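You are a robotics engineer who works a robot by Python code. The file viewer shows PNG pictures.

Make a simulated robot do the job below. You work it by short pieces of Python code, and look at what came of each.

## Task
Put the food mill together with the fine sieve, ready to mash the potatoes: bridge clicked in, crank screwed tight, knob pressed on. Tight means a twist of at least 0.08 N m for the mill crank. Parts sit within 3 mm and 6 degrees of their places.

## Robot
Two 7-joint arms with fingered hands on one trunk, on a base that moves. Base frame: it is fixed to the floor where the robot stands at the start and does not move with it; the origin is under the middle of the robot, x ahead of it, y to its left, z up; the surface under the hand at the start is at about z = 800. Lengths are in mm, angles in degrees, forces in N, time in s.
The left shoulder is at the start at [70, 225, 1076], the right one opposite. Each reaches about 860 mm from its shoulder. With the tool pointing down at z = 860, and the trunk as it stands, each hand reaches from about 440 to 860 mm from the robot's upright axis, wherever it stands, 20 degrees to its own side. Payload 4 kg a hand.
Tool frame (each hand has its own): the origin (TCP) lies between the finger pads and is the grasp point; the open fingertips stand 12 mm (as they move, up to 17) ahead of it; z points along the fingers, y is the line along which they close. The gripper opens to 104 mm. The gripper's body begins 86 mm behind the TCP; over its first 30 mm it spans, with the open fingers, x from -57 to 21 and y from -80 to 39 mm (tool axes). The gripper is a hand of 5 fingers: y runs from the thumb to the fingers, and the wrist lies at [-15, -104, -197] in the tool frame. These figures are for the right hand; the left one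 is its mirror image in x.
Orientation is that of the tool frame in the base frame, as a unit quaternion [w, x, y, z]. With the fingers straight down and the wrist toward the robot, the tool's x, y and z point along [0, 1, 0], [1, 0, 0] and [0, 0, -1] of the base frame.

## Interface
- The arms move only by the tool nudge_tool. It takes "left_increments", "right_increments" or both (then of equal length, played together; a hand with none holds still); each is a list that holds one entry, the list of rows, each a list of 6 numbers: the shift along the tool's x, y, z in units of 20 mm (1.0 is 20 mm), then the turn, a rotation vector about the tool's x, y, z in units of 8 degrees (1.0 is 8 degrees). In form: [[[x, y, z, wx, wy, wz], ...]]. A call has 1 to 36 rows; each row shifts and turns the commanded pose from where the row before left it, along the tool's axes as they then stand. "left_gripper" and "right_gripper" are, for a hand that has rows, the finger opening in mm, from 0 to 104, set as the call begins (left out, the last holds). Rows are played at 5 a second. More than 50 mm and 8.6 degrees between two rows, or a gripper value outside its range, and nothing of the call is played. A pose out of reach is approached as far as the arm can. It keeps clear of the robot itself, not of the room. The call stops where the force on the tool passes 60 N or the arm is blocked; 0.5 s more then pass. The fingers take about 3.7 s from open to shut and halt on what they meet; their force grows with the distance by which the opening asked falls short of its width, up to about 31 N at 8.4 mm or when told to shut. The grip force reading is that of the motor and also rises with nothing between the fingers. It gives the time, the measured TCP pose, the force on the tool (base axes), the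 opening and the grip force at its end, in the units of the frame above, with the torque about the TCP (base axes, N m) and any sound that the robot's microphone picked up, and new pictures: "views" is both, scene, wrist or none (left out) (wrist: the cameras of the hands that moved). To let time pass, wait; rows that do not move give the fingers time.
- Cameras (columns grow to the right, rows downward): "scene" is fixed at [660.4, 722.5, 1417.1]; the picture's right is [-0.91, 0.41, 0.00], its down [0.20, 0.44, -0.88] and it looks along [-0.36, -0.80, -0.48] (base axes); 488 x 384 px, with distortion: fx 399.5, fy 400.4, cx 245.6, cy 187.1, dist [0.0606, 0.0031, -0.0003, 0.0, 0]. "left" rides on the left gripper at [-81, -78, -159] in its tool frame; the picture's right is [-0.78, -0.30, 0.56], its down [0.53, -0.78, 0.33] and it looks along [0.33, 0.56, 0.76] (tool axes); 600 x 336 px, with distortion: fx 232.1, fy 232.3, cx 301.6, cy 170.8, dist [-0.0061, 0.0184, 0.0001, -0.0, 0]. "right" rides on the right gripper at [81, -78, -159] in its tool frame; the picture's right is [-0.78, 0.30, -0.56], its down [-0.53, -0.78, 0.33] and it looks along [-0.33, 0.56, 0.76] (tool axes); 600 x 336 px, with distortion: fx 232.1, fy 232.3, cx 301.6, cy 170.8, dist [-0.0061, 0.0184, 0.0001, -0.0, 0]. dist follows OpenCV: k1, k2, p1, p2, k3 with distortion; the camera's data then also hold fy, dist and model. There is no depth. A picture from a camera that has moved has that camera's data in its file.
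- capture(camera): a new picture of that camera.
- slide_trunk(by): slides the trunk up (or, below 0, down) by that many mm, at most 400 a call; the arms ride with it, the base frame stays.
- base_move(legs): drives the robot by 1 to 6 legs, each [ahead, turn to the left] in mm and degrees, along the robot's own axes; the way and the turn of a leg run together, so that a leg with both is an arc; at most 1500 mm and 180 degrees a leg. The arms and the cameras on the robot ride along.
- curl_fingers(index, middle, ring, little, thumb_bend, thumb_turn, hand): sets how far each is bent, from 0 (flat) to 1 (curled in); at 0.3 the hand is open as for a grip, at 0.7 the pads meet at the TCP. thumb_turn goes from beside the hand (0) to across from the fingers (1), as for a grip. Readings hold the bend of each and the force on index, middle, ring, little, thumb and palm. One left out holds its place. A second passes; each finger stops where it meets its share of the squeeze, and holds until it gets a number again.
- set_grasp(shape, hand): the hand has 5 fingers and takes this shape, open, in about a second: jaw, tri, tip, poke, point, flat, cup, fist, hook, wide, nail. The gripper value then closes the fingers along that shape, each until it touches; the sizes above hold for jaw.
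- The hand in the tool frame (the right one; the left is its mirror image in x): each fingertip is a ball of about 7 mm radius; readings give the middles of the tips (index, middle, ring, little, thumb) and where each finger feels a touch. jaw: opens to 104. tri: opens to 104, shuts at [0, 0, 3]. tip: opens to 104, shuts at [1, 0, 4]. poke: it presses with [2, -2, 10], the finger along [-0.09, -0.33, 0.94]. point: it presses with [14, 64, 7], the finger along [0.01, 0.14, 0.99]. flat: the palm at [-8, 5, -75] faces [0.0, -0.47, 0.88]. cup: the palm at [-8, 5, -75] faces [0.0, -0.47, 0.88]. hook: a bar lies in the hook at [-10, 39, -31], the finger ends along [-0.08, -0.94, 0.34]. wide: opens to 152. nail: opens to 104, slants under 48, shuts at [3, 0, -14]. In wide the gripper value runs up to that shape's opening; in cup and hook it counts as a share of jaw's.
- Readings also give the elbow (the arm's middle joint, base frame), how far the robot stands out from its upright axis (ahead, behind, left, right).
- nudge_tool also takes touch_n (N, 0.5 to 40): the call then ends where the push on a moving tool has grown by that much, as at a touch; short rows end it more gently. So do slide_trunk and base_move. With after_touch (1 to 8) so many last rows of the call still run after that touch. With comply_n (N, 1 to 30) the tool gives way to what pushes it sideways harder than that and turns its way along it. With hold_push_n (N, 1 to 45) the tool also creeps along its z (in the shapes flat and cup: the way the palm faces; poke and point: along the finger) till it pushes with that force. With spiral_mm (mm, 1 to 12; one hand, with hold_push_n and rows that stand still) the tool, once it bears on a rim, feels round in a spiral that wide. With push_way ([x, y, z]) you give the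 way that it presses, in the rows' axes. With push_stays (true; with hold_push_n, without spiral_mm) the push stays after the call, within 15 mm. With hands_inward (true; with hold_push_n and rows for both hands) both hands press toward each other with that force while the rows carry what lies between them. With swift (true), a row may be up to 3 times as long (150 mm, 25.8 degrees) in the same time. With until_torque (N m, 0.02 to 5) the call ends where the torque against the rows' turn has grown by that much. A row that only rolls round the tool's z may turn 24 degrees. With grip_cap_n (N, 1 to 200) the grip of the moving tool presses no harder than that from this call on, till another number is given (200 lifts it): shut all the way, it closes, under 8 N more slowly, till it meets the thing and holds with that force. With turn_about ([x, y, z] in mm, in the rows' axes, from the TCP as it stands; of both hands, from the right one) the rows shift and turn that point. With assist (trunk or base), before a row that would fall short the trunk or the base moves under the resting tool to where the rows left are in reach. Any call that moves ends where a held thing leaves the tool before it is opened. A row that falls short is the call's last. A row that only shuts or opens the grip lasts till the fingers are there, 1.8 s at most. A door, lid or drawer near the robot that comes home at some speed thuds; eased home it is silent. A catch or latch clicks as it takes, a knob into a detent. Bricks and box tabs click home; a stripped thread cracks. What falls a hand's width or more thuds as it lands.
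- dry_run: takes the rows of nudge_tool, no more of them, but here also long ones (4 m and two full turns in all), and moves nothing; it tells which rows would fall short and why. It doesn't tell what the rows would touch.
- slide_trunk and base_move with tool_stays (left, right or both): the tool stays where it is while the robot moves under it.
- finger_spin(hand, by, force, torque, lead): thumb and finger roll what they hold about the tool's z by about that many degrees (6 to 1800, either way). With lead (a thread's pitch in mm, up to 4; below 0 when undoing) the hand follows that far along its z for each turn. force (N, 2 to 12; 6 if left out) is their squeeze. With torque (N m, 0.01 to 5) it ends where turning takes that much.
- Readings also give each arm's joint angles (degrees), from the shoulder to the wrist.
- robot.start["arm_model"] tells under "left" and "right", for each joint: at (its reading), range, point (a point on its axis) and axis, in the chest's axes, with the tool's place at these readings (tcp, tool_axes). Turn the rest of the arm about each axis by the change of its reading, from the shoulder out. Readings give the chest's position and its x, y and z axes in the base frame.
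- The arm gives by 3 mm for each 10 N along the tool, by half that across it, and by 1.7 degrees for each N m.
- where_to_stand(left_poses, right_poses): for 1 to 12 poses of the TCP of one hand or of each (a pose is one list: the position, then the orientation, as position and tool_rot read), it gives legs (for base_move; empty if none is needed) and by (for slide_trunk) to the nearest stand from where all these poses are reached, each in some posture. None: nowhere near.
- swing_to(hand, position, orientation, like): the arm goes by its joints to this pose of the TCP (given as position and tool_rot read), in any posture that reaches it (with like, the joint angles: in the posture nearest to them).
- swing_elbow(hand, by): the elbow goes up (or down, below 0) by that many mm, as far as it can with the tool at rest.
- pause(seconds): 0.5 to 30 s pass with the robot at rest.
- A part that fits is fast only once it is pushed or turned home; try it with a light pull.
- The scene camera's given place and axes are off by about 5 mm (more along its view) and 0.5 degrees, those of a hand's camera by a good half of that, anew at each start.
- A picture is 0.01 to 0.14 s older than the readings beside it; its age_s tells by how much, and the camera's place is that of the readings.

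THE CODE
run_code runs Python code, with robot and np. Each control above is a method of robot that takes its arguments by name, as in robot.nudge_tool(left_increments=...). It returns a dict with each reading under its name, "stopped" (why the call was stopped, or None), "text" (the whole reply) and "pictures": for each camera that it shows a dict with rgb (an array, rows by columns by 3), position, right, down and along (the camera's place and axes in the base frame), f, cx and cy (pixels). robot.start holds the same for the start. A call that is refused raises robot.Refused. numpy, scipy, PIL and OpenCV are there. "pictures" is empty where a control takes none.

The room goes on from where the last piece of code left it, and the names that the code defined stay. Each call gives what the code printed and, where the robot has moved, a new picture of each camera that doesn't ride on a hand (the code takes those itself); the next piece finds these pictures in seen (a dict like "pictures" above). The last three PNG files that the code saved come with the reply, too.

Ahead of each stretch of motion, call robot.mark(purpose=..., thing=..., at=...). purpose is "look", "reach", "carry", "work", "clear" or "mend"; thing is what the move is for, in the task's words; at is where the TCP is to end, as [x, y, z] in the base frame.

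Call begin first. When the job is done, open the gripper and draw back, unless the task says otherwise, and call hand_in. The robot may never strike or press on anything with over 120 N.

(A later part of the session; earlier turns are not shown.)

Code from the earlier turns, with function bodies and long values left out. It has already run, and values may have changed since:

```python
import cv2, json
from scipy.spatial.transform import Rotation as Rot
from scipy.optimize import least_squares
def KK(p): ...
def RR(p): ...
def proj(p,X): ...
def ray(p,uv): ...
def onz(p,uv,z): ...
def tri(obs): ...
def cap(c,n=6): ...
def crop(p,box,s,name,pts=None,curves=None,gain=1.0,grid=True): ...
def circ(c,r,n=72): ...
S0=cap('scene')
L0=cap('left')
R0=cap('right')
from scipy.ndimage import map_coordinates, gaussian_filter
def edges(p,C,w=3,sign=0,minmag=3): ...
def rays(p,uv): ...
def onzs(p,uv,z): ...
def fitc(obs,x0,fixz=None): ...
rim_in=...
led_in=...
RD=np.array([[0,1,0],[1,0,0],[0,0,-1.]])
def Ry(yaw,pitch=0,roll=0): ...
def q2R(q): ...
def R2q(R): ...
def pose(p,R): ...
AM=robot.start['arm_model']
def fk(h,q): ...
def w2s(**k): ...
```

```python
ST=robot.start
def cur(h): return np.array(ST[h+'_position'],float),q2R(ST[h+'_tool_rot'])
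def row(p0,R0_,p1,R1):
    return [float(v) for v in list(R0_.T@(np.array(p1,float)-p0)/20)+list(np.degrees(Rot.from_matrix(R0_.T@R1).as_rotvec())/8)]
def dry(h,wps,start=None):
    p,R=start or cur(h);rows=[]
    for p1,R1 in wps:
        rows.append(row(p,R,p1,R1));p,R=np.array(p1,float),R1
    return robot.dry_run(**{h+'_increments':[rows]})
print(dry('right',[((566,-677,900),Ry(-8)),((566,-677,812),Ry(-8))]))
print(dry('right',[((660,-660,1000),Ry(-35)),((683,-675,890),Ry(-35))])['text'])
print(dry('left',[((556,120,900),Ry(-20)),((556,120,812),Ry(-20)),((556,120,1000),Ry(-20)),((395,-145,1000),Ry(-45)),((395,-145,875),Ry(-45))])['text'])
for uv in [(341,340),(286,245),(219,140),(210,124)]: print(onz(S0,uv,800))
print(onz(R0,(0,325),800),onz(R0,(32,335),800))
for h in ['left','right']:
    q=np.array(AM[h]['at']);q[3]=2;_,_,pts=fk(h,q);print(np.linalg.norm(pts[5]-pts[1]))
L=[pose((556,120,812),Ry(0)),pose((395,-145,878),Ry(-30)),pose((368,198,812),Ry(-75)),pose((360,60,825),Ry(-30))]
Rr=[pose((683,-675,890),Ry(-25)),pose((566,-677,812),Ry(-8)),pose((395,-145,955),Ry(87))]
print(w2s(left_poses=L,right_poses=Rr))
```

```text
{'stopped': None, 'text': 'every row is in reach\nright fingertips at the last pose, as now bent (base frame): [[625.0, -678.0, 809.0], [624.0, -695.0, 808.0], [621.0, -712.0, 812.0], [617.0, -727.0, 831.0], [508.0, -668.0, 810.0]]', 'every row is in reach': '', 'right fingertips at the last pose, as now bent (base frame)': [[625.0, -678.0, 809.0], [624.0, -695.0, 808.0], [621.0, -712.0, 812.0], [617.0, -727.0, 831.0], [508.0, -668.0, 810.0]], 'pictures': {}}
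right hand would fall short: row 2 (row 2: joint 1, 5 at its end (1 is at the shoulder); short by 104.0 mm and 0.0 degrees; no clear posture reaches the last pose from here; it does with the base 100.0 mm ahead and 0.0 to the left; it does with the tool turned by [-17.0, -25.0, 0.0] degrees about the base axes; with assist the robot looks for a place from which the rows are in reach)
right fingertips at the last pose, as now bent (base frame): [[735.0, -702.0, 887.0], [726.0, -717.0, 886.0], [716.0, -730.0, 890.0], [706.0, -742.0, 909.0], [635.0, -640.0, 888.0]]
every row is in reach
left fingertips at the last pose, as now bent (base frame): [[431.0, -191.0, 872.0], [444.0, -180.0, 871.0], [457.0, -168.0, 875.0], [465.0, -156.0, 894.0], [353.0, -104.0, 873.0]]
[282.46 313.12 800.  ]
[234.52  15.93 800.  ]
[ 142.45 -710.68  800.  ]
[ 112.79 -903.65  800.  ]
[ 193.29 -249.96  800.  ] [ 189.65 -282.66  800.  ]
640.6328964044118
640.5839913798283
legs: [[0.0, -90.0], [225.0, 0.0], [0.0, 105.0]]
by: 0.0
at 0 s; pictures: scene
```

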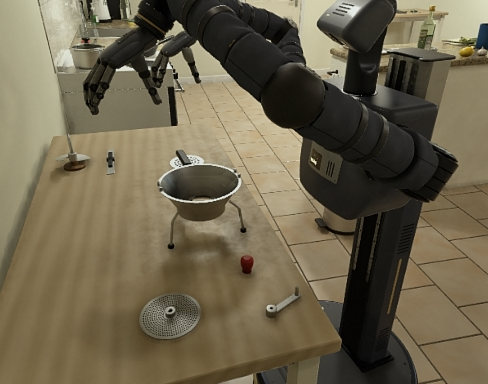

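```python
def ony(p,uv,y):
    d=ray(p,uv);o=p['position'];return o+d*(y-o[1])/d[1]
for y in (100,130,150):
    print(y,ony(S0,(345,218),y),ony(S0,(301,182),-y),ony(S0,(320,203),0))
def box(x0,x1,y0,y1,z): return np.array([[x0,y0,z],[x1,y0,z],[x1,y1,z],[x0,y1,z],[x0,y0,z]],float)
crop(S0,(230,0,488,384),3,'a.png',curves=[box(-100,140,-140,140,860),box(-100,140,-140,140,1140),circ((0,0,200),270),circ((0,0,0),270)],gain=1.6)
for z in (900,915,930): print('shaft top',onz(S0,(67.5,133.5),z))
for z in (850,860): print('hub top',onz(S0,(71.8,152.7),z))
print(onz(R0,(337.5,180.5),805))
```

```text
100 [130.68 100.   904.25] [ 128.96 -100.    901.25] [132.03   0.   890.11]
130 [156.21 130.   928.97] [ 109.58 -130.    882.43] [132.03   0.   890.11]
150 [173.22 150.   945.45] [  96.66 -150.    869.89] [132.03   0.   890.11]
shaft top [ 689.6  -743.75  900.  ]
shaft top [ 688.76 -701.22  915.  ]
shaft top [ 687.91 -658.68  930.  ]
hub top [ 689.16 -687.49  850.  ]
hub top [ 688.65 -662.62  860.  ]
[ 675.72 -664.32  805.  ]
at 0 s; pictures: a.png
```

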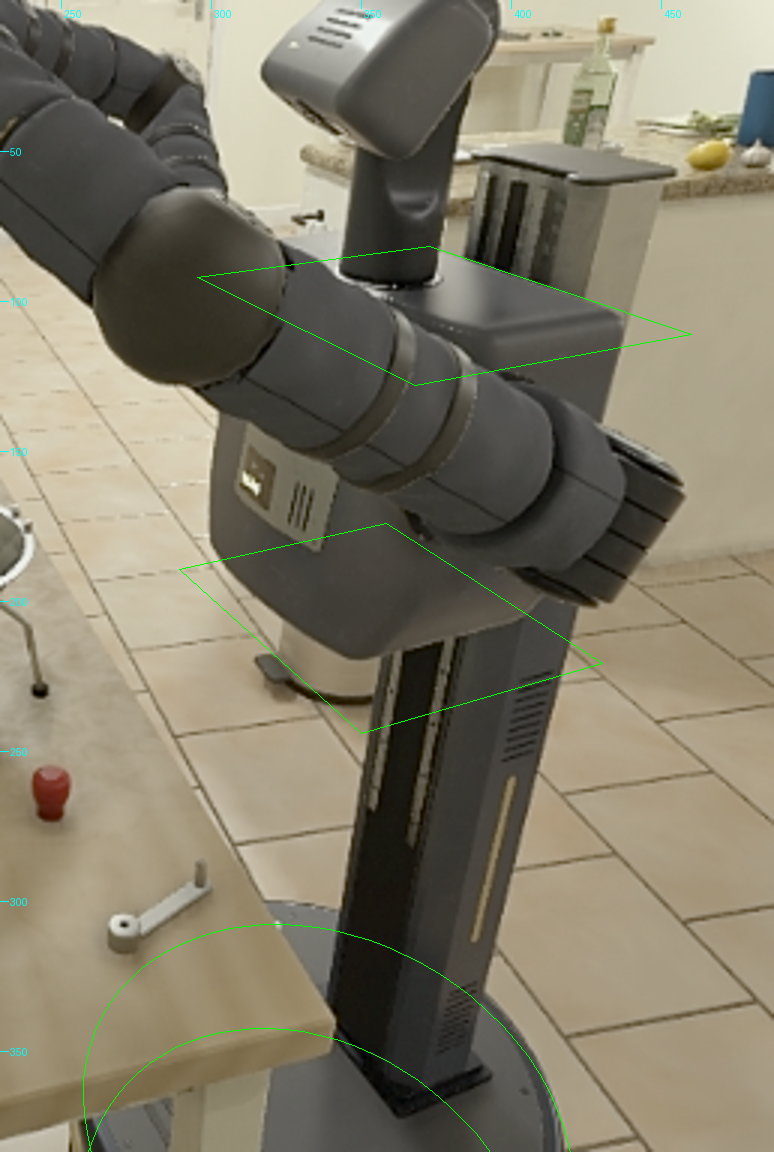

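```python
for roll in (15,20,25,30,35,-15,-25,-35):
    for yaw in (-90,-75,-60,-45,-30,-15,0,15):
        R=Ry(yaw,0,roll)
        w=np.array([677,-666,905])+R@np.array([-15,-104,-197])
        d=np.linalg.norm(w-np.array([70,-225,1077]))
        if d>640: continue
        t=dry('right',[((560,-600,1020),R),((677,-666,950),R),((677,-666,905),R)])['text'].split('\n')[0]
        print(roll,yaw,round(d),R[:,0],t[:150])
```

```text
15 -90 638 [0.97 0.   0.26] every row is in reach
15 -75 629 [0.93 0.25 0.26] every row is in reach
15 -60 629 [0.84 0.48 0.26] every row is in reach
15 -45 639 [0.68 0.68 0.26] every row is in reach
20 -90 624 [0.94 0.   0.34] every row is in reach
20 -75 618 [0.91 0.24 0.34] every row is in reach
20 -60 623 [0.81 0.47 0.34] every row is in reach
20 -45 638 [0.66 0.66 0.34] every row is in reach
25 -90 611 [0.91 0.   0.42] every row is in reach
25 -75 609 [0.88 0.23 0.42] every row is in reach
25 -60 618 [0.78 0.45 0.42] every row is in reach
25 -45 637 [0.64 0.64 0.42] every row is in reach
30 -90 599 [0.87 0.   0.5 ] every row is in reach
30 -75 600 [0.84 0.22 0.5 ] every row is in reach
30 -60 613 [0.75 0.43 0.5 ] every row is in reach
30 -45 637 [0.61 0.61 0.5 ] every row is in reach
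35 -90 588 [0.82 0.   0.57] every row is in reach
35 -75 592 [0.79 0.21 0.57] every row is in reach
35 -60 609 [0.71 0.41 0.57] every row is in reach
35 -45 637 [0.58 0.58 0.57] every row is in reach
-25 -15 629 [ 0.23  0.88 -0.42] right hand would fall short: row 2, 3 (row 2: joint 1 at its end (1 is at the shoulder); short by 5.0 mm and 0.0 degrees; another posture of the arm r
-25 0 625 [ 0.    0.91 -0.42] right hand would fall short: row 3 (row 3: joint 1, 5 at its end (1 is at the shoulder); short by 12.0 mm and 0.0 degrees; another posture of the arm 
-25 15 632 [-0.23  0.88 -0.42] right hand would fall short: row 2, 3 (row 2: joint 1 at its end (1 is at the shoulder); short by 6.0 mm and 0.0 degrees; another posture of the arm r
-35 -15 620 [ 0.21  0.79 -0.57] right hand would fall short: row 3 (row 3: joint 1, 2 at its end (1 is at the shoulder); short by 25.0 mm and 0.0 degrees; another posture of the arm 
-35 0 607 [ 0.    0.82 -0.57] every row is in reach
-35 15 607 [-0.21  0.79 -0.57] every row is in reach
at 0 s; pictures: scene
```

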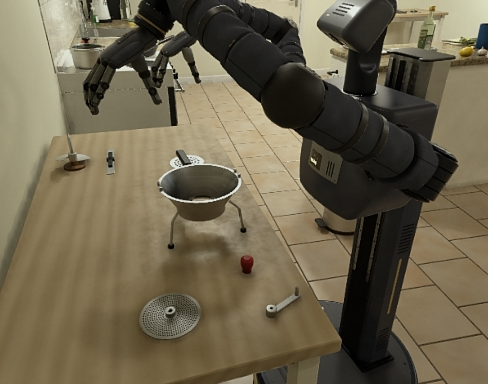

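```python
from scipy.spatial.transform import Slerp
from scipy.ndimage import gaussian_filter1d
LOG=[]
def upd(r):
    global ST
    ST={**ST,**r}; LOG.append({k:v for k,v in r.items() if k!='pictures'}); return r
def show(h,r=None):
    r=r or ST
    R=q2R(r[h+'_tool_rot'])
    print(h,'t',r['time_s'],'stop',r['stopped'],'pos',r[h+'_position'],'yaw %.1f'%np.degrees(np.arctan2(R[1,1],R[0,1])),'z',np.round(R[:,2],3).tolist(),'F',r[h+'_contact_force'],'T',r[h+'_torque'],'w',r[h+'_gripper_width'],'gf',r[h+'_finger_force'],r[h+'_finger forces'])
    print('   tips',r[h+'_fingertips'],'q',r[h+'_joint angles'])
    ex={k:v for k,v in LOG[-1].items() if k not in robot.start} if LOG else {}
    if ex: print('   extra',ex)
def path(h,wps,step=32,astep=7,blend=25,n=None,start=None):
    p,R=start or cur(h)
    Ps=[p]+[np.array(w[0],float) for w in wps]; Rs=[R]+[w[1] for w in wps]
    s=[0]
    for i in range(1,len(Ps)):
        a=np.degrees(Rot.from_matrix(Rs[i-1].T@Rs[i]).magnitude())
        s.append(s[-1]+max(np.linalg.norm(Ps[i]-Ps[i-1]),a*step/astep,1e-3))
    s=np.array(s);L=s[-1];N=600;u=np.linspace(0,L,N)
    X=np.stack([np.interp(u,s,np.array(Ps)[:,k]) for k in range(3)],1)
    if len(wps)>1 and blend:
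        Xp=np.r_[2*X[0]-X[:0:-1],X,2*X[-1]-X[-2::-1]]
        X=gaussian_filter1d(Xp,blend/2/L*N,axis=0)[N-1:2*N-1]
    if n is None: n=int(np.ceil(L/step+1.6)) if L>step else (2 if L>step/2 else 1)
    v=np.ones(n)
    if n>=3: v[0]=.45;v[-1]=.35
    if n>=5: v[1]=.85;v[-2]=.75
    t=np.clip(np.cumsum(v)/v.sum()*L,0,L)
    sl=Slerp(s,Rot.from_matrix(Rs)); rows=[]
    for ti in t:
        p1=np.array([np.interp(ti,u,X[:,k]) for k in range(3)]);R1=sl(ti).as_matrix()
        rows.append(row(p,R,p1,R1));p,R=p1,R1
    return rows
def go(h,wps,grip=None,step=32,astep=7,blend=25,n=None,check=True,extra=0,**kw):
    rows=path(h,wps,step,astep,blend,n)+[[0.]*6]*extra
    if check:
        t=robot.dry_run(**{h+'_increments':[rows]})['text']
        if not t.startswith('every row'): raise RuntimeError(t)
    a={h+'_increments':[rows]}
    if grip is not None: a[h+'_gripper']=grip
    r=upd(robot.nudge_tool(**a,**kw)); show(h); return r
def snap(c,n=4):
    p=cap(c,n)
    if c!='scene': p['tcp'],p['R']=cur(c); p['tips']=np.array(ST[c+'_fingertips'])
    p['cam']=c
    return p
for p,c in((L0,'left'),(R0,'right')): p['tcp'],p['R']=cur(c); p['tips']=np.array(ST[c+'_fingertips']);p['cam']=c
S0['cam']='scene'
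def full(p,name,s=3,**k): return crop(p,(0,0,p['rgb'].shape[1],p['rgb'].shape[0]),s,name,**k)
robot.mark(purpose='reach',thing='fine sieve',at=[555,118,816])
go('left',[((556,100,960),Ry(-18)),((555,118,870),Ry(-20))],grip=44,blend=50)
L1=snap('left');full(L1,'a.png',curves=[circ((556,120,801),58)])
```

```text
left t 3.2 stop None pos [553.6, 117.7, 869.9] yaw -20.0 z [-0.002, 0.003, -1.0] F [0.1, 0.0, -0.1] T [-0.01, -0.01, -0.05] w 44.0 gf 0.0 [0.0, 0.1, 0.0, 0.0, 0.0, 0.0]
   tips [[-6.0, 29.6, 4.8], [11.6, 28.5, 4.3], [26.8, 28.9, 0.1], [43.0, 31.5, -11.8], [-0.1, -30.5, 3.6]] q [85.9, 44.7, -86.5, 111.1, -120.6, 66.9, -128.3]
   extra {"left joints allow a turn about the tool's z of": [30.0, -330.0]}
at 3 s; pictures: scene, a.png
```

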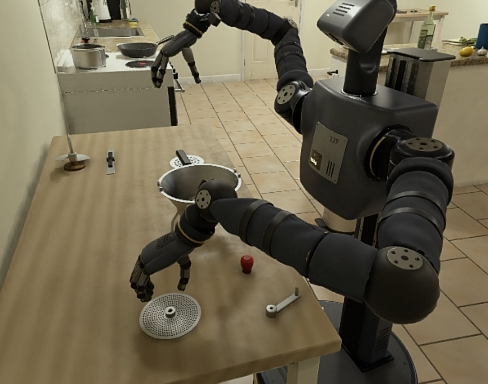

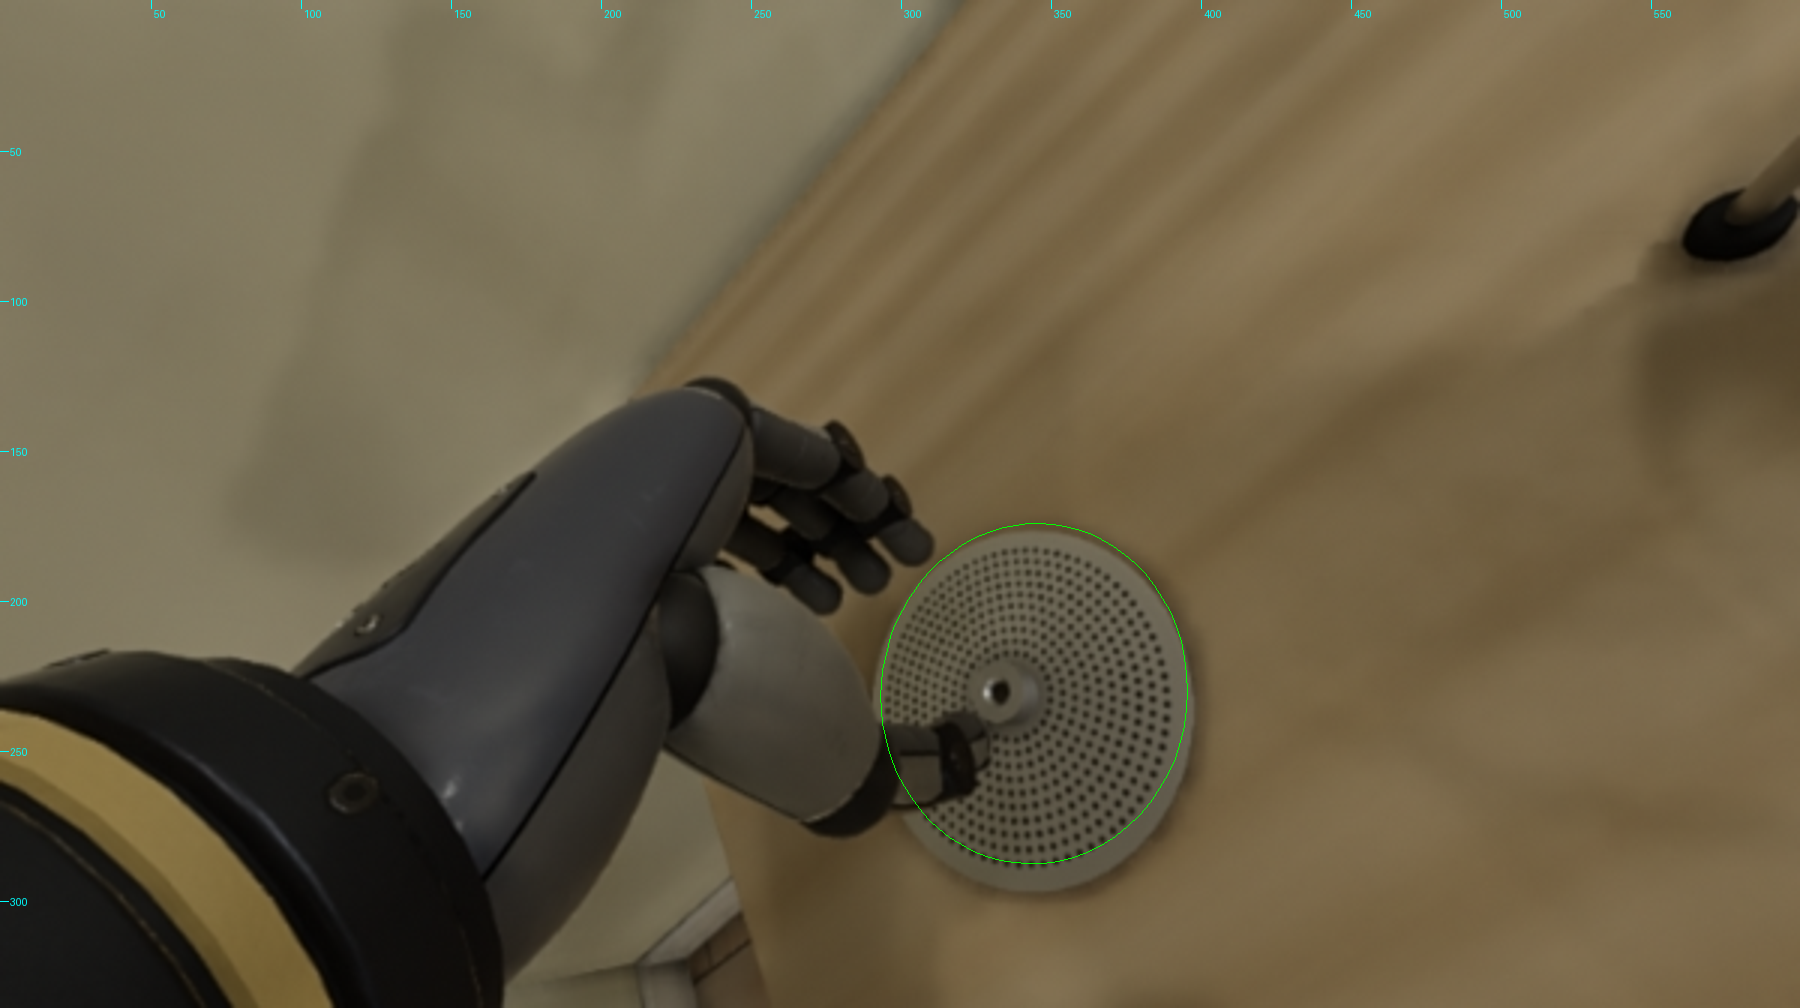

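```python
def tipsW(p): return p['tcp']+p['tips']@p['R'].T
def ball(p,c,r=7):
    d=c-p['position'];d/=np.linalg.norm(d);a=np.cross(d,[0,0,1]);a/=np.linalg.norm(a);b=np.cross(d,a)
    t=np.linspace(0,2*np.pi,37);return c+r*(np.cos(t)[:,None]*a+np.sin(t)[:,None]*b)
crop(L1,(260,160,405,305),8,'a.png',curves=[ball(L1,c) for c in tipsW(L1)],gain=1.4)
S1=snap('scene')
crop(S1,(120,250,210,345),11,'b.png',curves=[ball(S1,c) for c in tipsW(L1)],gain=1.5)
crop(S1,(140,50,210,100),14,'c.png',curves=[ball(S1,c) for c in tipsW(R0)],gain=1.3)
print(L1['position'],L1['R'].T@(L1['position']-L1['tcp']),L0['R'].T@(L0['position']-L0['tcp']),R0['R'].T@(R0['position']-R0['tcp']))
print(ST['text'])
```

```text
[ 452.9   68.7 1028.4] [ -80.05  -78.46 -158.43] [ -83.01  -78.48 -158.8 ] [  80.68  -79.13 -160.  ]
time_s: 3.2
left_position: [553.6, 117.7, 869.9]
left_tool_rot: [-0.002, 0.819, 0.574, 0.0]
left_contact_force: [0.1, 0.0, -0.1]
left_torque: [-0.01, -0.01, -0.05]
left_gripper_width: 44.0
left_finger_force: 0.0
left_shape: jaw
left_bend: [0.53, 0.53, 0.53, 0.53, 0.52, 1.0]
left_finger forces: [0.0, 0.1, 0.0, 0.0, 0.0, 0.0]
left_fingertips: [[-6.0, 29.6, 4.8], [11.6, 28.5, 4.3], [26.8, 28.9, 0.1], [43.0, 31.5, -11.8], [-0.1, -30.5, 3.6]]
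left_joint angles: [85.9, 44.7, -86.5, 111.1, -120.6, 66.9, -128.3]
left_elbow: [319.5, 441.6, 1058.7]
right_position: [358.3, -414.1, 1123.3]
right_tool_rot: [0.0, 0.708, 0.706, 0.0]
right_contact_force: [0.4, 0.8, 0.2]
right_torque: [0.0, 0.02, 0.0]
right_gripper_width: 103.9
right_finger_force: 0.1
right_shape: jaw
right_bend: [0.3, 0.3, 0.3, 0.3, 0.3, 0.97]
right_finger forces: [0.0, 0.0, 0.0, 0.0, 0.0, 0.0]
right_fingertips: [[6.1, 57.8, 3.6], [-10.4, 59.0, 3.7], [-27.3, 59.5, -0.2], [-42.7, 57.2, -18.7], [-0.3, -59.1, 2.1]]
right_joint angles: [41.2, 123.0, -11.2, 117.4, 117.9, -70.7, 18.0]
right_elbow: [-30.7, -504.9, 1222.0]
left joints allow a turn about the tool's z of: [30.0, -330.0]
trunk travel left (down, up): [-571.0, 369.0]
robot x, y, heading: [0.2, -2.6, 0.1]
stands out: [622.0, 270.0, 508.0, 580.0]
chest position: [0.3, 0.0, 1076.9]
chest axes: [[1.0, 0.0, -0.0001], [0.0, 1.0, 0.0], [0.0001, 0.0, 1.0]]
at 3 s; pictures: a.png, b.png, c.png
```

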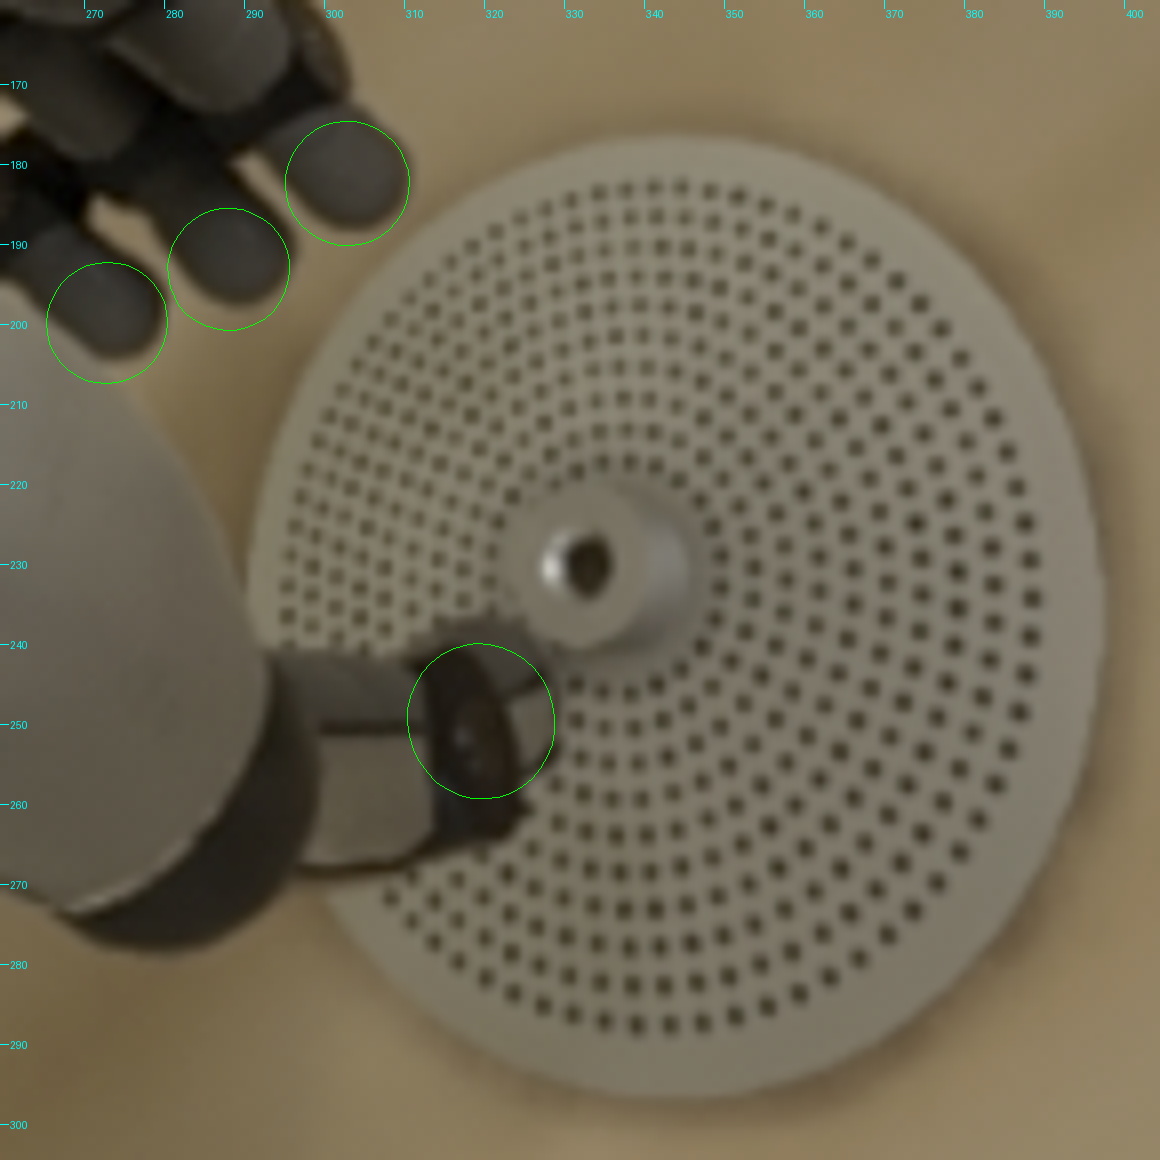

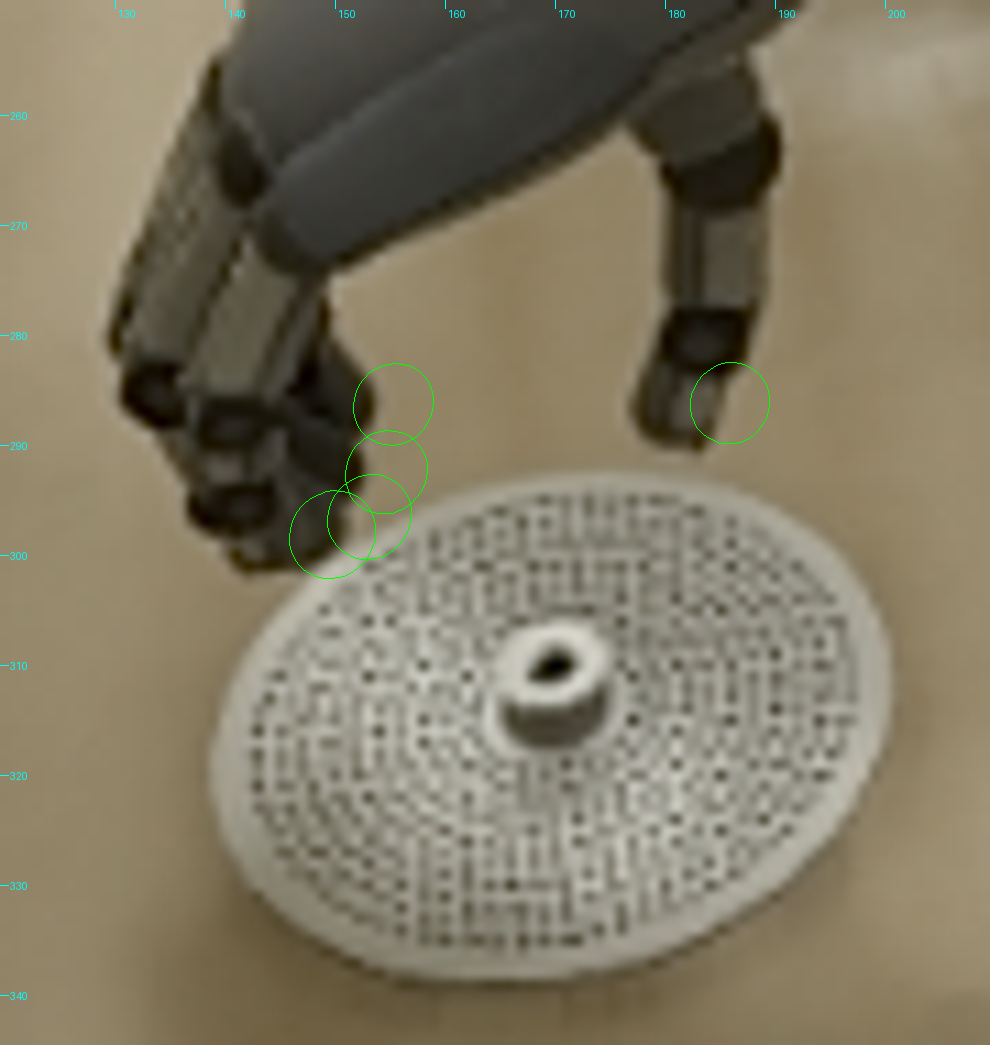

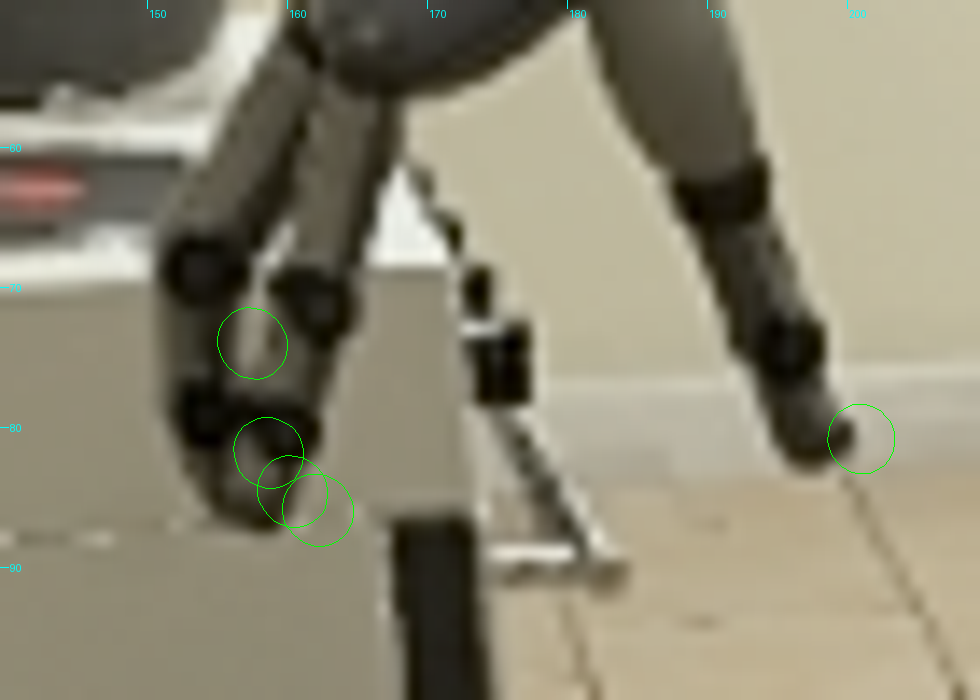

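```python
for c in ('left','right'):
    for i in range(3):
        r=robot.capture(camera=c);p=r['pictures'][c];t,R=cur(c)
        print(c,p['position'],R.T@(p['position']-t),np.round(RR(p)@R,4).tolist())
print(r.keys())
for p in (L0,R0): print(np.round(RR(p)@p['R'],4).tolist())
for h in ('left','right'):
    print(fk(h,ST[h+'_joint angles'])[0]+ST['chest position'],ST[h+'_position'])
crop(S0,(70,60,175,125),11,'a.png',curves=[ball(S1,c) for c in tipsW(L0)],gain=1.3)
crop(L0,(255,135,325,190),14,'b.png',curves=[ball(L0,c) for c in tipsW(L0)],gain=1.3)
crop(R0,(285,135,355,190),14,'c.png',curves=[ball(R0,c) for c in tipsW(R0)],gain=1.3)
```

```text
left [ 452.9   68.7 1028.4] [ -80.05  -78.46 -158.43] [[-0.777, -0.2958, 0.5556], [0.5348, -0.7757, 0.3351], [0.3318, 0.5576, 0.7608]]
left [ 452.9   68.7 1028.4] [ -80.05  -78.46 -158.43] [[-0.777, -0.2958, 0.5556], [0.5348, -0.7757, 0.3351], [0.3318, 0.5576, 0.7608]]
left [ 452.9   68.7 1028.4] [ -80.05  -78.46 -158.43] [[-0.777, -0.2958, 0.5556], [0.5348, -0.7757, 0.3351], [0.3318, 0.5576, 0.7608]]
right [ 279.3 -333.2 1283.3] [  80.68  -79.23 -160.  ] [[-0.7754, 0.2976, -0.5571], [-0.5371, -0.7747, 0.3337], [-0.3323, 0.5579, 0.7605]]
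right [ 279.3 -333.2 1283.3] [  80.68  -79.23 -160.  ] [[-0.7754, 0.2976, -0.5571], [-0.5371, -0.7747, 0.3337], [-0.3323, 0.5579, 0.7605]]
right [ 279.3 -333.2 1283.3] [  80.68  -79.23 -160.  ] [[-0.7754, 0.2976, -0.5571], [-0.5371, -0.7747, 0.3337], [-0.3323, 0.5579, 0.7605]]
dict_keys(['stopped', 'text', 'taken', 'pictures'])
[[-0.7762, -0.2953, 0.5571], [0.5336, -0.7783, 0.3311], [0.3358, 0.5542, 0.7617]]
[[-0.7753, 0.2975, -0.5572], [-0.5371, -0.7747, 0.3338], [-0.3323, 0.558, 0.7604]]
[553.75 117.59 870.77] [553.6, 117.7, 869.9]
[ 358.31 -413.75 1123.26] [358.3, -414.1, 1123.3]
at 3 s; pictures: a.png, b.png, c.png
```

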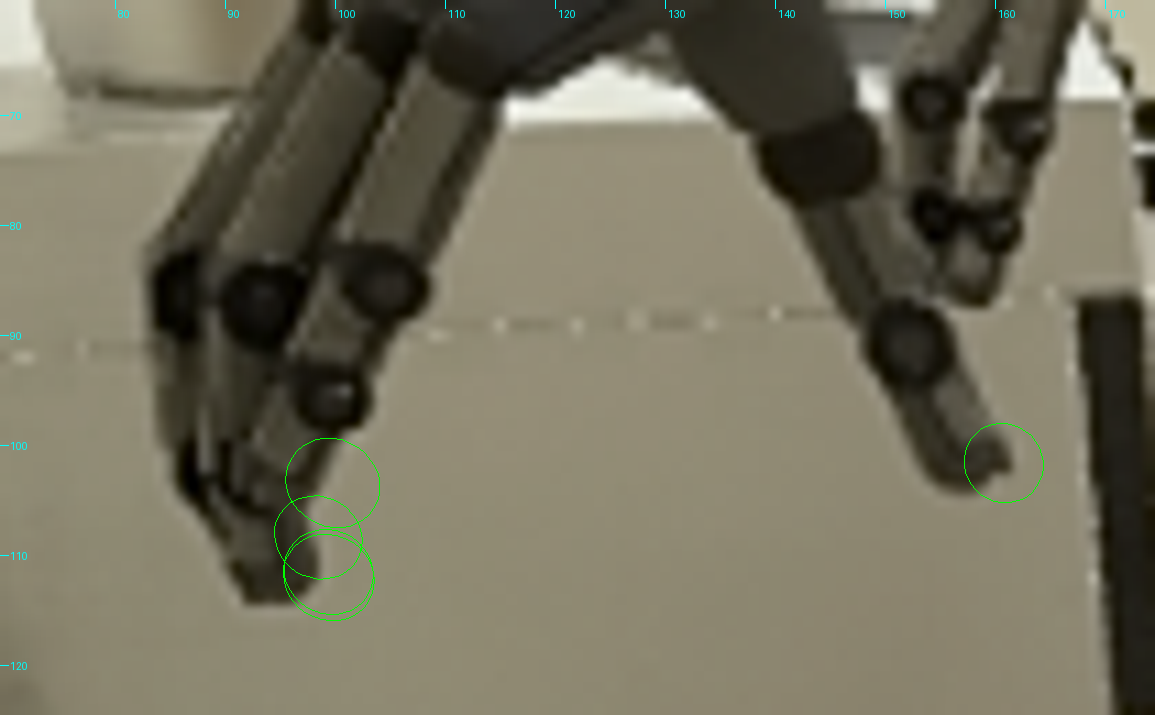

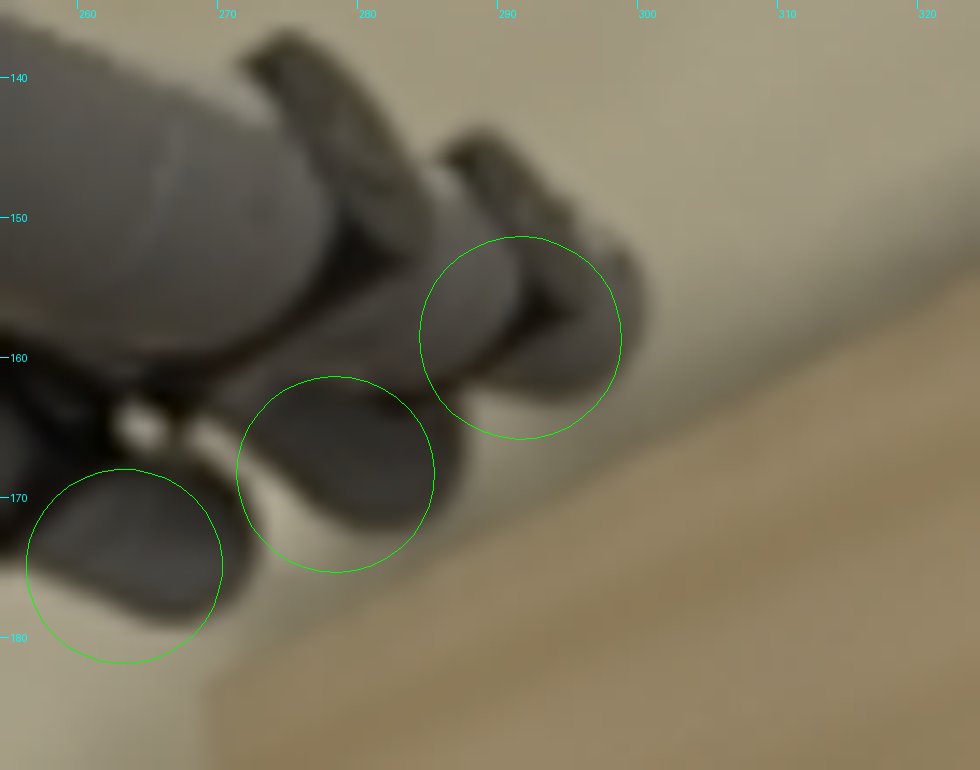

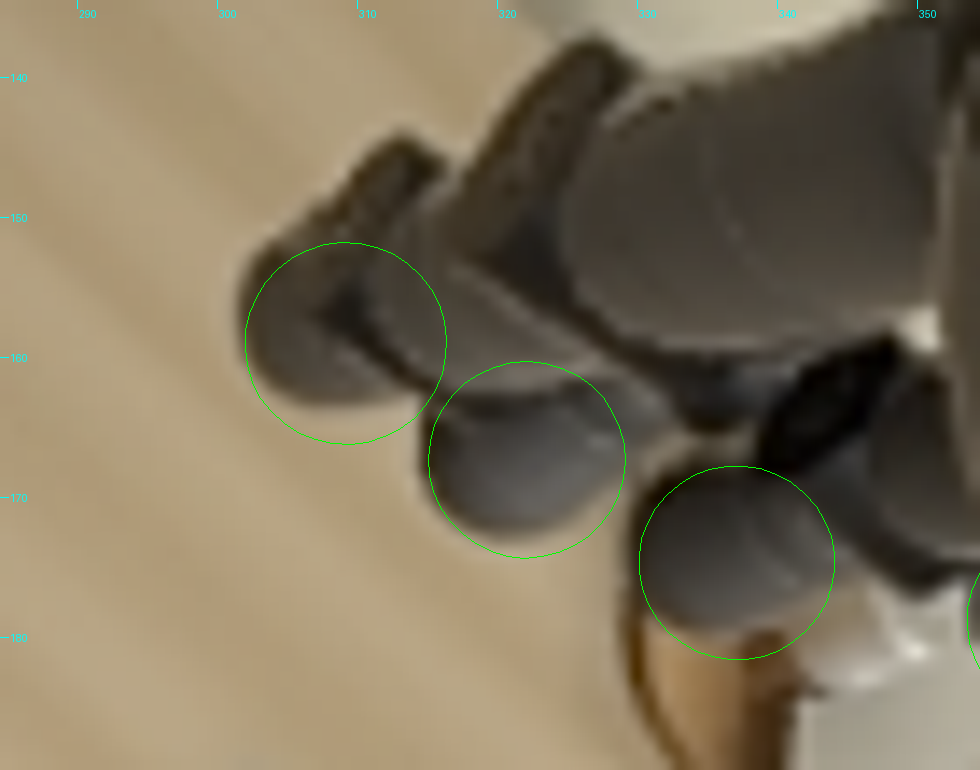

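```python
def orth(M):
    u,_,v=np.linalg.svd(M);return u@v
ML=orth(np.array([[-0.7762,-0.2963,0.5566],[0.5352,-0.7762,0.3333],[0.3333,0.5566,0.761]]))
MR=orth(np.array([[-0.7762,0.2963,-0.5566],[-0.5352,-0.7762,0.3333],[-0.3333,0.5566,0.761]]))
MNT={'left':(np.array([-81,-78.3,-159.]),ML),'right':(np.array([81,-78.3,-159.]),MR)}
V={};PRI={};OBS=[]
def par(n,v,s=1e3):
    v=np.atleast_1d(np.array(v,float));V[n]=v.copy();PRI[n]=(v.copy(),np.ones(len(v))*s)
par('m_left',np.zeros(6),[2,2,2,.25,.25,.25]);par('m_right',np.zeros(6),[2,2,2,.25,.25,.25]);par('m_scene',np.zeros(6),[5,5,8,.5,.5,.5])
PICS={}
def reg(n,p):
    p['name']=n;PICS[n]=p
    if p['cam']!='scene': par('d_'+n,np.zeros(6),[.4,.4,.4,.1,.1,.1])
    return p
def rv(w): return cv2.Rodrigues(np.radians(np.array(w,float)))[0]
def toolpose(p,v=None):
    v=v or V;d=v.get('d_'+p.get('name','?'),np.zeros(6));return p['tcp']+d[:3],rv(d[3:])@p['R']
def C(p,v=None):
    v=v or V;m=v['m_'+p['cam']];q=dict(p)
    if p['cam']=='scene':
        M=orth(RR(S0));pos=S0['position']+M.T@m[:3];M=rv(m[3:])@M
    else:
        t,R=toolpose(p,v);o,M=MNT[p['cam']];pos=t+R@(o+M.T@m[:3]);M=rv(m[3:])@M@R.T
    q['position']=pos;q['right'],q['down'],q['along']=M;return q
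def proj(p,X):
    X=np.atleast_2d(np.array(X,float));Xc=(X-p['position'])@RR(p).T
    x=Xc[:,0]/Xc[:,2];y=Xc[:,1]/Xc[:,2];r2=x*x+y*y;k1,k2,p1,p2,_=p['dist'];a=1+k1*r2+k2*r2*r2
    return np.c_[p['f']*(x*a+2*p1*x*y+p2*(r2+2*x*x))+p['cx'],p['fy']*(y*a+p1*(r2+2*y*y)+2*p2*x*y)+p['cy']]
def opt(p,fn,uv,s=.6,tag=''): OBS.append(('p',p,fn,np.array(uv,float),s,tag))
def oci(p,fn,uv,s=.5,tag=''): OBS.append(('c',p,fn,np.array(uv,float),s,tag))
def res1(o,v,cc):
    k,p,fn,uv,s,tag=o
    if id(p) not in cc: cc[id(p)]=C(p,v)
    q=cc[id(p)]
    if k=='p': return (proj(q,fn(v))-uv).ravel()
    if k=='l':
        a,b=fn(v);n=np.cross(a-q['position'],b-q['position']);n/=np.linalg.norm(n);return rays(q,uv)@n*q['f']
    c,r=fn(v);c=np.array(c);X=onzs(q,uv,c[2])-c;a=np.arctan2(X[:,1],X[:,0])
    f=lambda a:proj(q,c+r*np.c_[np.cos(a),np.sin(a),0*a]);A=f(a);t=f(a+.002)-A;t/=np.linalg.norm(t,axis=1)[:,None]
    return (uv-A)[:,0]*t[:,1]-(uv-A)[:,1]*t[:,0]
def solve(names=None,verbose=True,obs=None):
    names=names or list(V);ix=np.cumsum([0]+[len(V[n]) for n in names]);obs=obs or OBS
    def f(x):
        v=dict(V);v.update({n:x[ix[i]:ix[i+1]] for i,n in enumerate(names)});cc={}
        return np.concatenate([res1(o,v,cc)/o[4] for o in obs]+[(v[n]-PRI[n][0])/PRI[n][1] for n in names])
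    r=least_squares(f,np.concatenate([V[n] for n in names]),loss='soft_l1',f_scale=2,max_nfev=25,x_scale='jac')
    sd=np.sqrt(np.diag(np.linalg.pinv(r.jac.T@r.jac)))
    for i,n in enumerate(names):
        V[n]=r.x[ix[i]:ix[i+1]].copy()
        if verbose is True or (verbose and n in verbose): print(n,V[n],'+-',sd[ix[i]:ix[i+1]])
def report(th=0):
    for o in OBS:
        e=res1(o,V,{})
        if np.sqrt(np.mean(e**2))>=th: print(o[1].get('name'),o[5],len(e),e if len(e)<3 else 'rms %.2f mean %.2f'%(np.sqrt(np.mean(e**2)),e.mean()))
for n in ('S0','S1','L0','L1','R0'): reg(n,globals()[n])
par('mill',[395,-145]);par('rim',[940,96,102]);par('led',[865,52,61]);par('sv',[552,117,801,60]);par('cs',[315,-555]);par('hubz',[820]);par('yaw',[-3]);par('lug',[100,15,4]);par('foot',[112,804])
RIM=lambda k:(lambda v:(np.r_[v['mill'],v['rim'][0]],v['rim'][k]))
LED=lambda k:(lambda v:(np.r_[v['mill'],v['led'][0]],v['led'][k]))
SV=lambda v:(v['sv'][:3],v['sv'][3]);CS=lambda v:(np.r_[v['cs'],v['sv'][2]],v['sv'][3])
def millpt(v,x,y,z):
    a=np.radians(v['yaw'][0]);return np.array([v['mill'][0]+x*np.cos(a)-y*np.sin(a),v['mill'][1]+x*np.sin(a)+y*np.cos(a),z])
LUG=lambda sx,sy:(lambda v:millpt(v,sx*v['lug'][0],sy*v['lug'][1],v['rim'][0]+v['lug'][2]))
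FOOT=lambda a:(lambda v:millpt(v,v['foot'][0]*np.cos(np.radians(a)),v['foot'][0]*np.sin(np.radians(a)),v['foot'][1]))
def TIP(p,i):
    def f(v):
        t,R=toolpose(p,v);return t+R@p['tips'][i]
    return f
for p,uv in [(S0,(160,188.5)),(L0,(453.5,261)),(R0,(87.2,47.3))]: opt(p,LUG(1,1),uv,.6,'lug++')
for p,uv in [(S0,(158,182.8)),(L0,(477.8,253.3)),(R0,(113,65))]: opt(p,LUG(1,-1),uv,.6,'lug+-')
opt(S0,LUG(-1,1),(238.7,175),.6,'lug-+');opt(S0,LUG(-1,-1),(234.6,170),.6,'lug--')
opt(S0,FOOT(30),(170.5,245.6),.6,'foot');opt(S0,FOOT(150),(242.7,229.6),.6,'foot');opt(R0,FOOT(270),(128.5,190),.8,'foot');opt(L1,FOOT(30),(579.3,74.3),2,'foot')
opt(S1,TIP(L1,4),(181,286.5),1,'tip');opt(S1,TIP(R0,4),(197.5,80.3),1,'tip');opt(S0,TIP(L0,4),(157.3,100.7),1,'tip');opt(S1,TIP(R0,0),(157.8,85),1,'tip');opt(S0,TIP(L0,1),(94.5,110.7),1,'tip')
for i,uv in enumerate([(303.2,180.5),(288.5,190),(273,197)]): opt(L1,TIP(L1,i),uv,2.5,'tip')
for i,uv in enumerate([(308.3,156.7),(321.3,166.3),(336.3,173)]): opt(R0,TIP(R0,i),uv,2.5,'tip')
HUB=lambda v:np.r_[v['sv'][:2],v['hubz']]
opt(L1,HUB,(331.6,230.2),.6,'hub');opt(S0,HUB,(169.9,309.7),.5,'hub')
nP=len(OBS)
for p,uv in rim_in: oci(p,RIM(1),uv,1)
for p,uv in led_in: oci(p,LED(1),uv,1)
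oci(L1,SV,[(343,176),(397.5,235),(345,296.7),(290.3,233)],.7);oci(S0,SV,[(138.7,318),(175,292.5),(200.7,312),(165,338.7)],.7);oci(R0,CS,[(226.5,303),(258,266.3),(283.5,297)],1);oci(S0,CS,[(169.3,162),(188,154.3),(203.5,160.5)],1)
solve(verbose=False)
del OBS[nP:]
def auto(p,fn,a0=0,a1=360,w=1.8,sign=0,n=40,s=.6,tag='',minmag=4,mask=None):
    c,r=fn(V);a=np.radians(np.linspace(a0,a1,n));E=edges(C(p),np.array(c)+r*np.c_[np.cos(a),np.sin(a),0*a],w,sign,minmag)
    uv=E[:,1:3]
    if mask: uv=uv[[bool(mask(*u)) for u in uv]]
    oci(p,fn,uv,s,tag);return uv
for p in (S0,L0,R0):
    auto(p,RIM(1),sign=1,tag='rimin');auto(p,RIM(2),sign=-1 if p is not R0 else 0,tag='rimout',s=1)
auto(L0,LED(1),sign=1,tag='ledin');auto(L0,LED(2),sign=-1,tag='ledout');auto(R0,LED(1),tag='ledin',s=1)
auto(L1,SV,sign=-1,tag='sv',mask=lambda u,v:not(u<303 and 238<v<275));auto(S0,SV,sign=-1,tag='sv');auto(L0,SV,tag='sv',minmag=2,s=1,mask=lambda u,v:u>335 or v>297)
auto(R0,CS,sign=-1,tag='cs',mask=lambda u,v:not(u>266 and v<295));auto(S0,CS,sign=-1,tag='cs',mask=lambda u,v:v<162 and not 176<u<187)
solve();report()
```

```text
m_left [0.07 0.98 0.24 0.36 0.09 0.15] +- [1.03 0.95 1.07 0.14 0.14 0.16]
m_right [ 0.49  1.48 -1.55 -0.08 -0.08  0.01] +- [1.17 1.17 1.38 0.17 0.17 0.16]
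m_scene [ 1.03 -0.33  0.37  0.03 -0.53  0.23] +- [2.32 1.85 2.99 0.1  0.14 0.14]
d_L0 [-0.12 -0.15 -0.15 -0.01  0.02  0.05] +- [0.38 0.39 0.39 0.09 0.09 0.1 ]
d_L1 [ 0.16  0.12  0.1   0.02 -0.01 -0.01] +- [0.39 0.39 0.39 0.1  0.1  0.1 ]
d_R0 [-0.03  0.02  0.04  0.   -0.03  0.01] +- [0.39 0.39 0.39 0.1  0.1  0.1 ]
mill [ 393.09 -142.86] +- [0.88 0.99]
rim [939.61  97.6  104.22] +- [1.05 0.28 0.55]
led [862.85  51.54  60.95] +- [1.59 0.24 0.29]
sv [551.43 126.28 801.57  60.4 ] +- [0.99 0.97 1.5  0.26]
cs [ 311.03 -553.47] +- [1.54 1.91]
hubz [812.89] +- [1.71]
yaw [-2.56] +- [0.24]
lug [101.1   15.52   5.51] +- [0.47 0.34 0.76]
foot [111.87 802.45] +- [0.77 1.68]
S0 lug++ 2 [0.57 0.27]
L0 lug++ 2 [0.04 0.24]
R0 lug++ 2 [ 0.4  -0.27]
S0 lug+- 2 [0.08 0.28]
L0 lug+- 2 [ 0.48 -0.34]
R0 lug+- 2 [-0.16 -0.48]
S0 lug-+ 2 [0.06 0.2 ]
S0 lug-- 2 [-0.01  0.2 ]
S0 foot 2 [0.25 0.02]
S0 foot 2 [-0.02 -0.09]
R0 foot 2 [0.31 0.2 ]
L1 foot 2 [0.29 0.13]
S1 tip 2 [ 0.03 -0.45]
S1 tip 2 [-0.19  0.05]
S0 tip 2 [-0.67  0.25]
S1 tip 2 [0.49 0.17]
S0 tip 2 [ 0.3  -0.17]
L1 tip 2 [-0.23 -0.08]
L1 tip 2 [-0.31  1.07]
L1 tip 2 [0.04 0.71]
R0 tip 2 [0.65 1.22]
R0 tip 2 [ 0.54 -0.09]
R0 tip 2 [0.51 0.54]
L1 hub 2 [ 0.05 -0.28]
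S0 hub 2 [-0.23  0.05]
S0 rimin 38 rms 0.23 mean 0.15
S0 rimout 37 rms 0.63 mean -0.15
L0 rimin 16 rms 0.17 mean -0.02
L0 rimout 1 [0.35]
R0 rimin 17 rms 0.18 mean -0.09
R0 rimout 2 [0.54 0.28]
L0 ledin 19 rms 0.13 mean -0.07
L0 ledout 19 rms 0.24 mean -0.00
R0 ledin 27 rms 0.45 mean 0.18
L1 sv 35 rms 0.10 mean 0.01
S0 sv 40 rms 0.15 mean -0.03
L0 sv 22 rms 0.48 mean 0.16
R0 cs 25 rms 0.15 mean 0.01
S0 cs 17 rms 0.08 mean -0.03
at 3 s; pictures: none, as the robot has not moved
```

```python
def ringz(p,uv,xy,x0=(805,20)):
    q=C(p);r=least_squares(lambda x:np.linalg.norm(onzs(q,uv,x[0])[:,:2]-xy,axis=1)-x[1],x0);return r.x,np.abs(r.fun).max()
def px(box,s,pts): return [(box[0]+x/s-.5,box[1]+y/s-.5) for x,y in pts]
b=(260,160)
print('inner',ringz(L1,px(b,8,[(490,565),(497,519),(555,468),(606,461),(656,470),(702,507),(721,584),(692,657),(631,693),(574,686)]),V['sv'][:2]))
print('outer',ringz(L1,px(b,8,[(287,583),(309,469),(446,265),(654,187),(874,259),(1026,523),(1020,712),(912,910),(671,1025),(484,977)]),V['sv'][:2]))
print('hubtop',ringz(L1,px(b,8,[(510,566),(578,487),(647,566),(580,648)]),V['sv'][:2]))
crop(C(L1),(315,210,355,250),25,'a.png',gain=1.3,curves=[circ((*V['sv'][:2],813),10),circ((*V['sv'][:2],803),10)])
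crop(C(S0),(155,297,185,327),30,'b.png',gain=1.3,curves=[circ((*V['sv'][:2],813),10),circ((*V['sv'][:2],803),10)])
```

```text
inner (array([806.21,  15.7 ]), np.float64(1.6630653828240298))
outer (array([801.85,  52.84]), np.float64(0.22191409326920564))
hubtop (array([812.74,   9.8 ]), np.float64(0.48449919935452))
at 3 s; pictures: a.png, b.png
```

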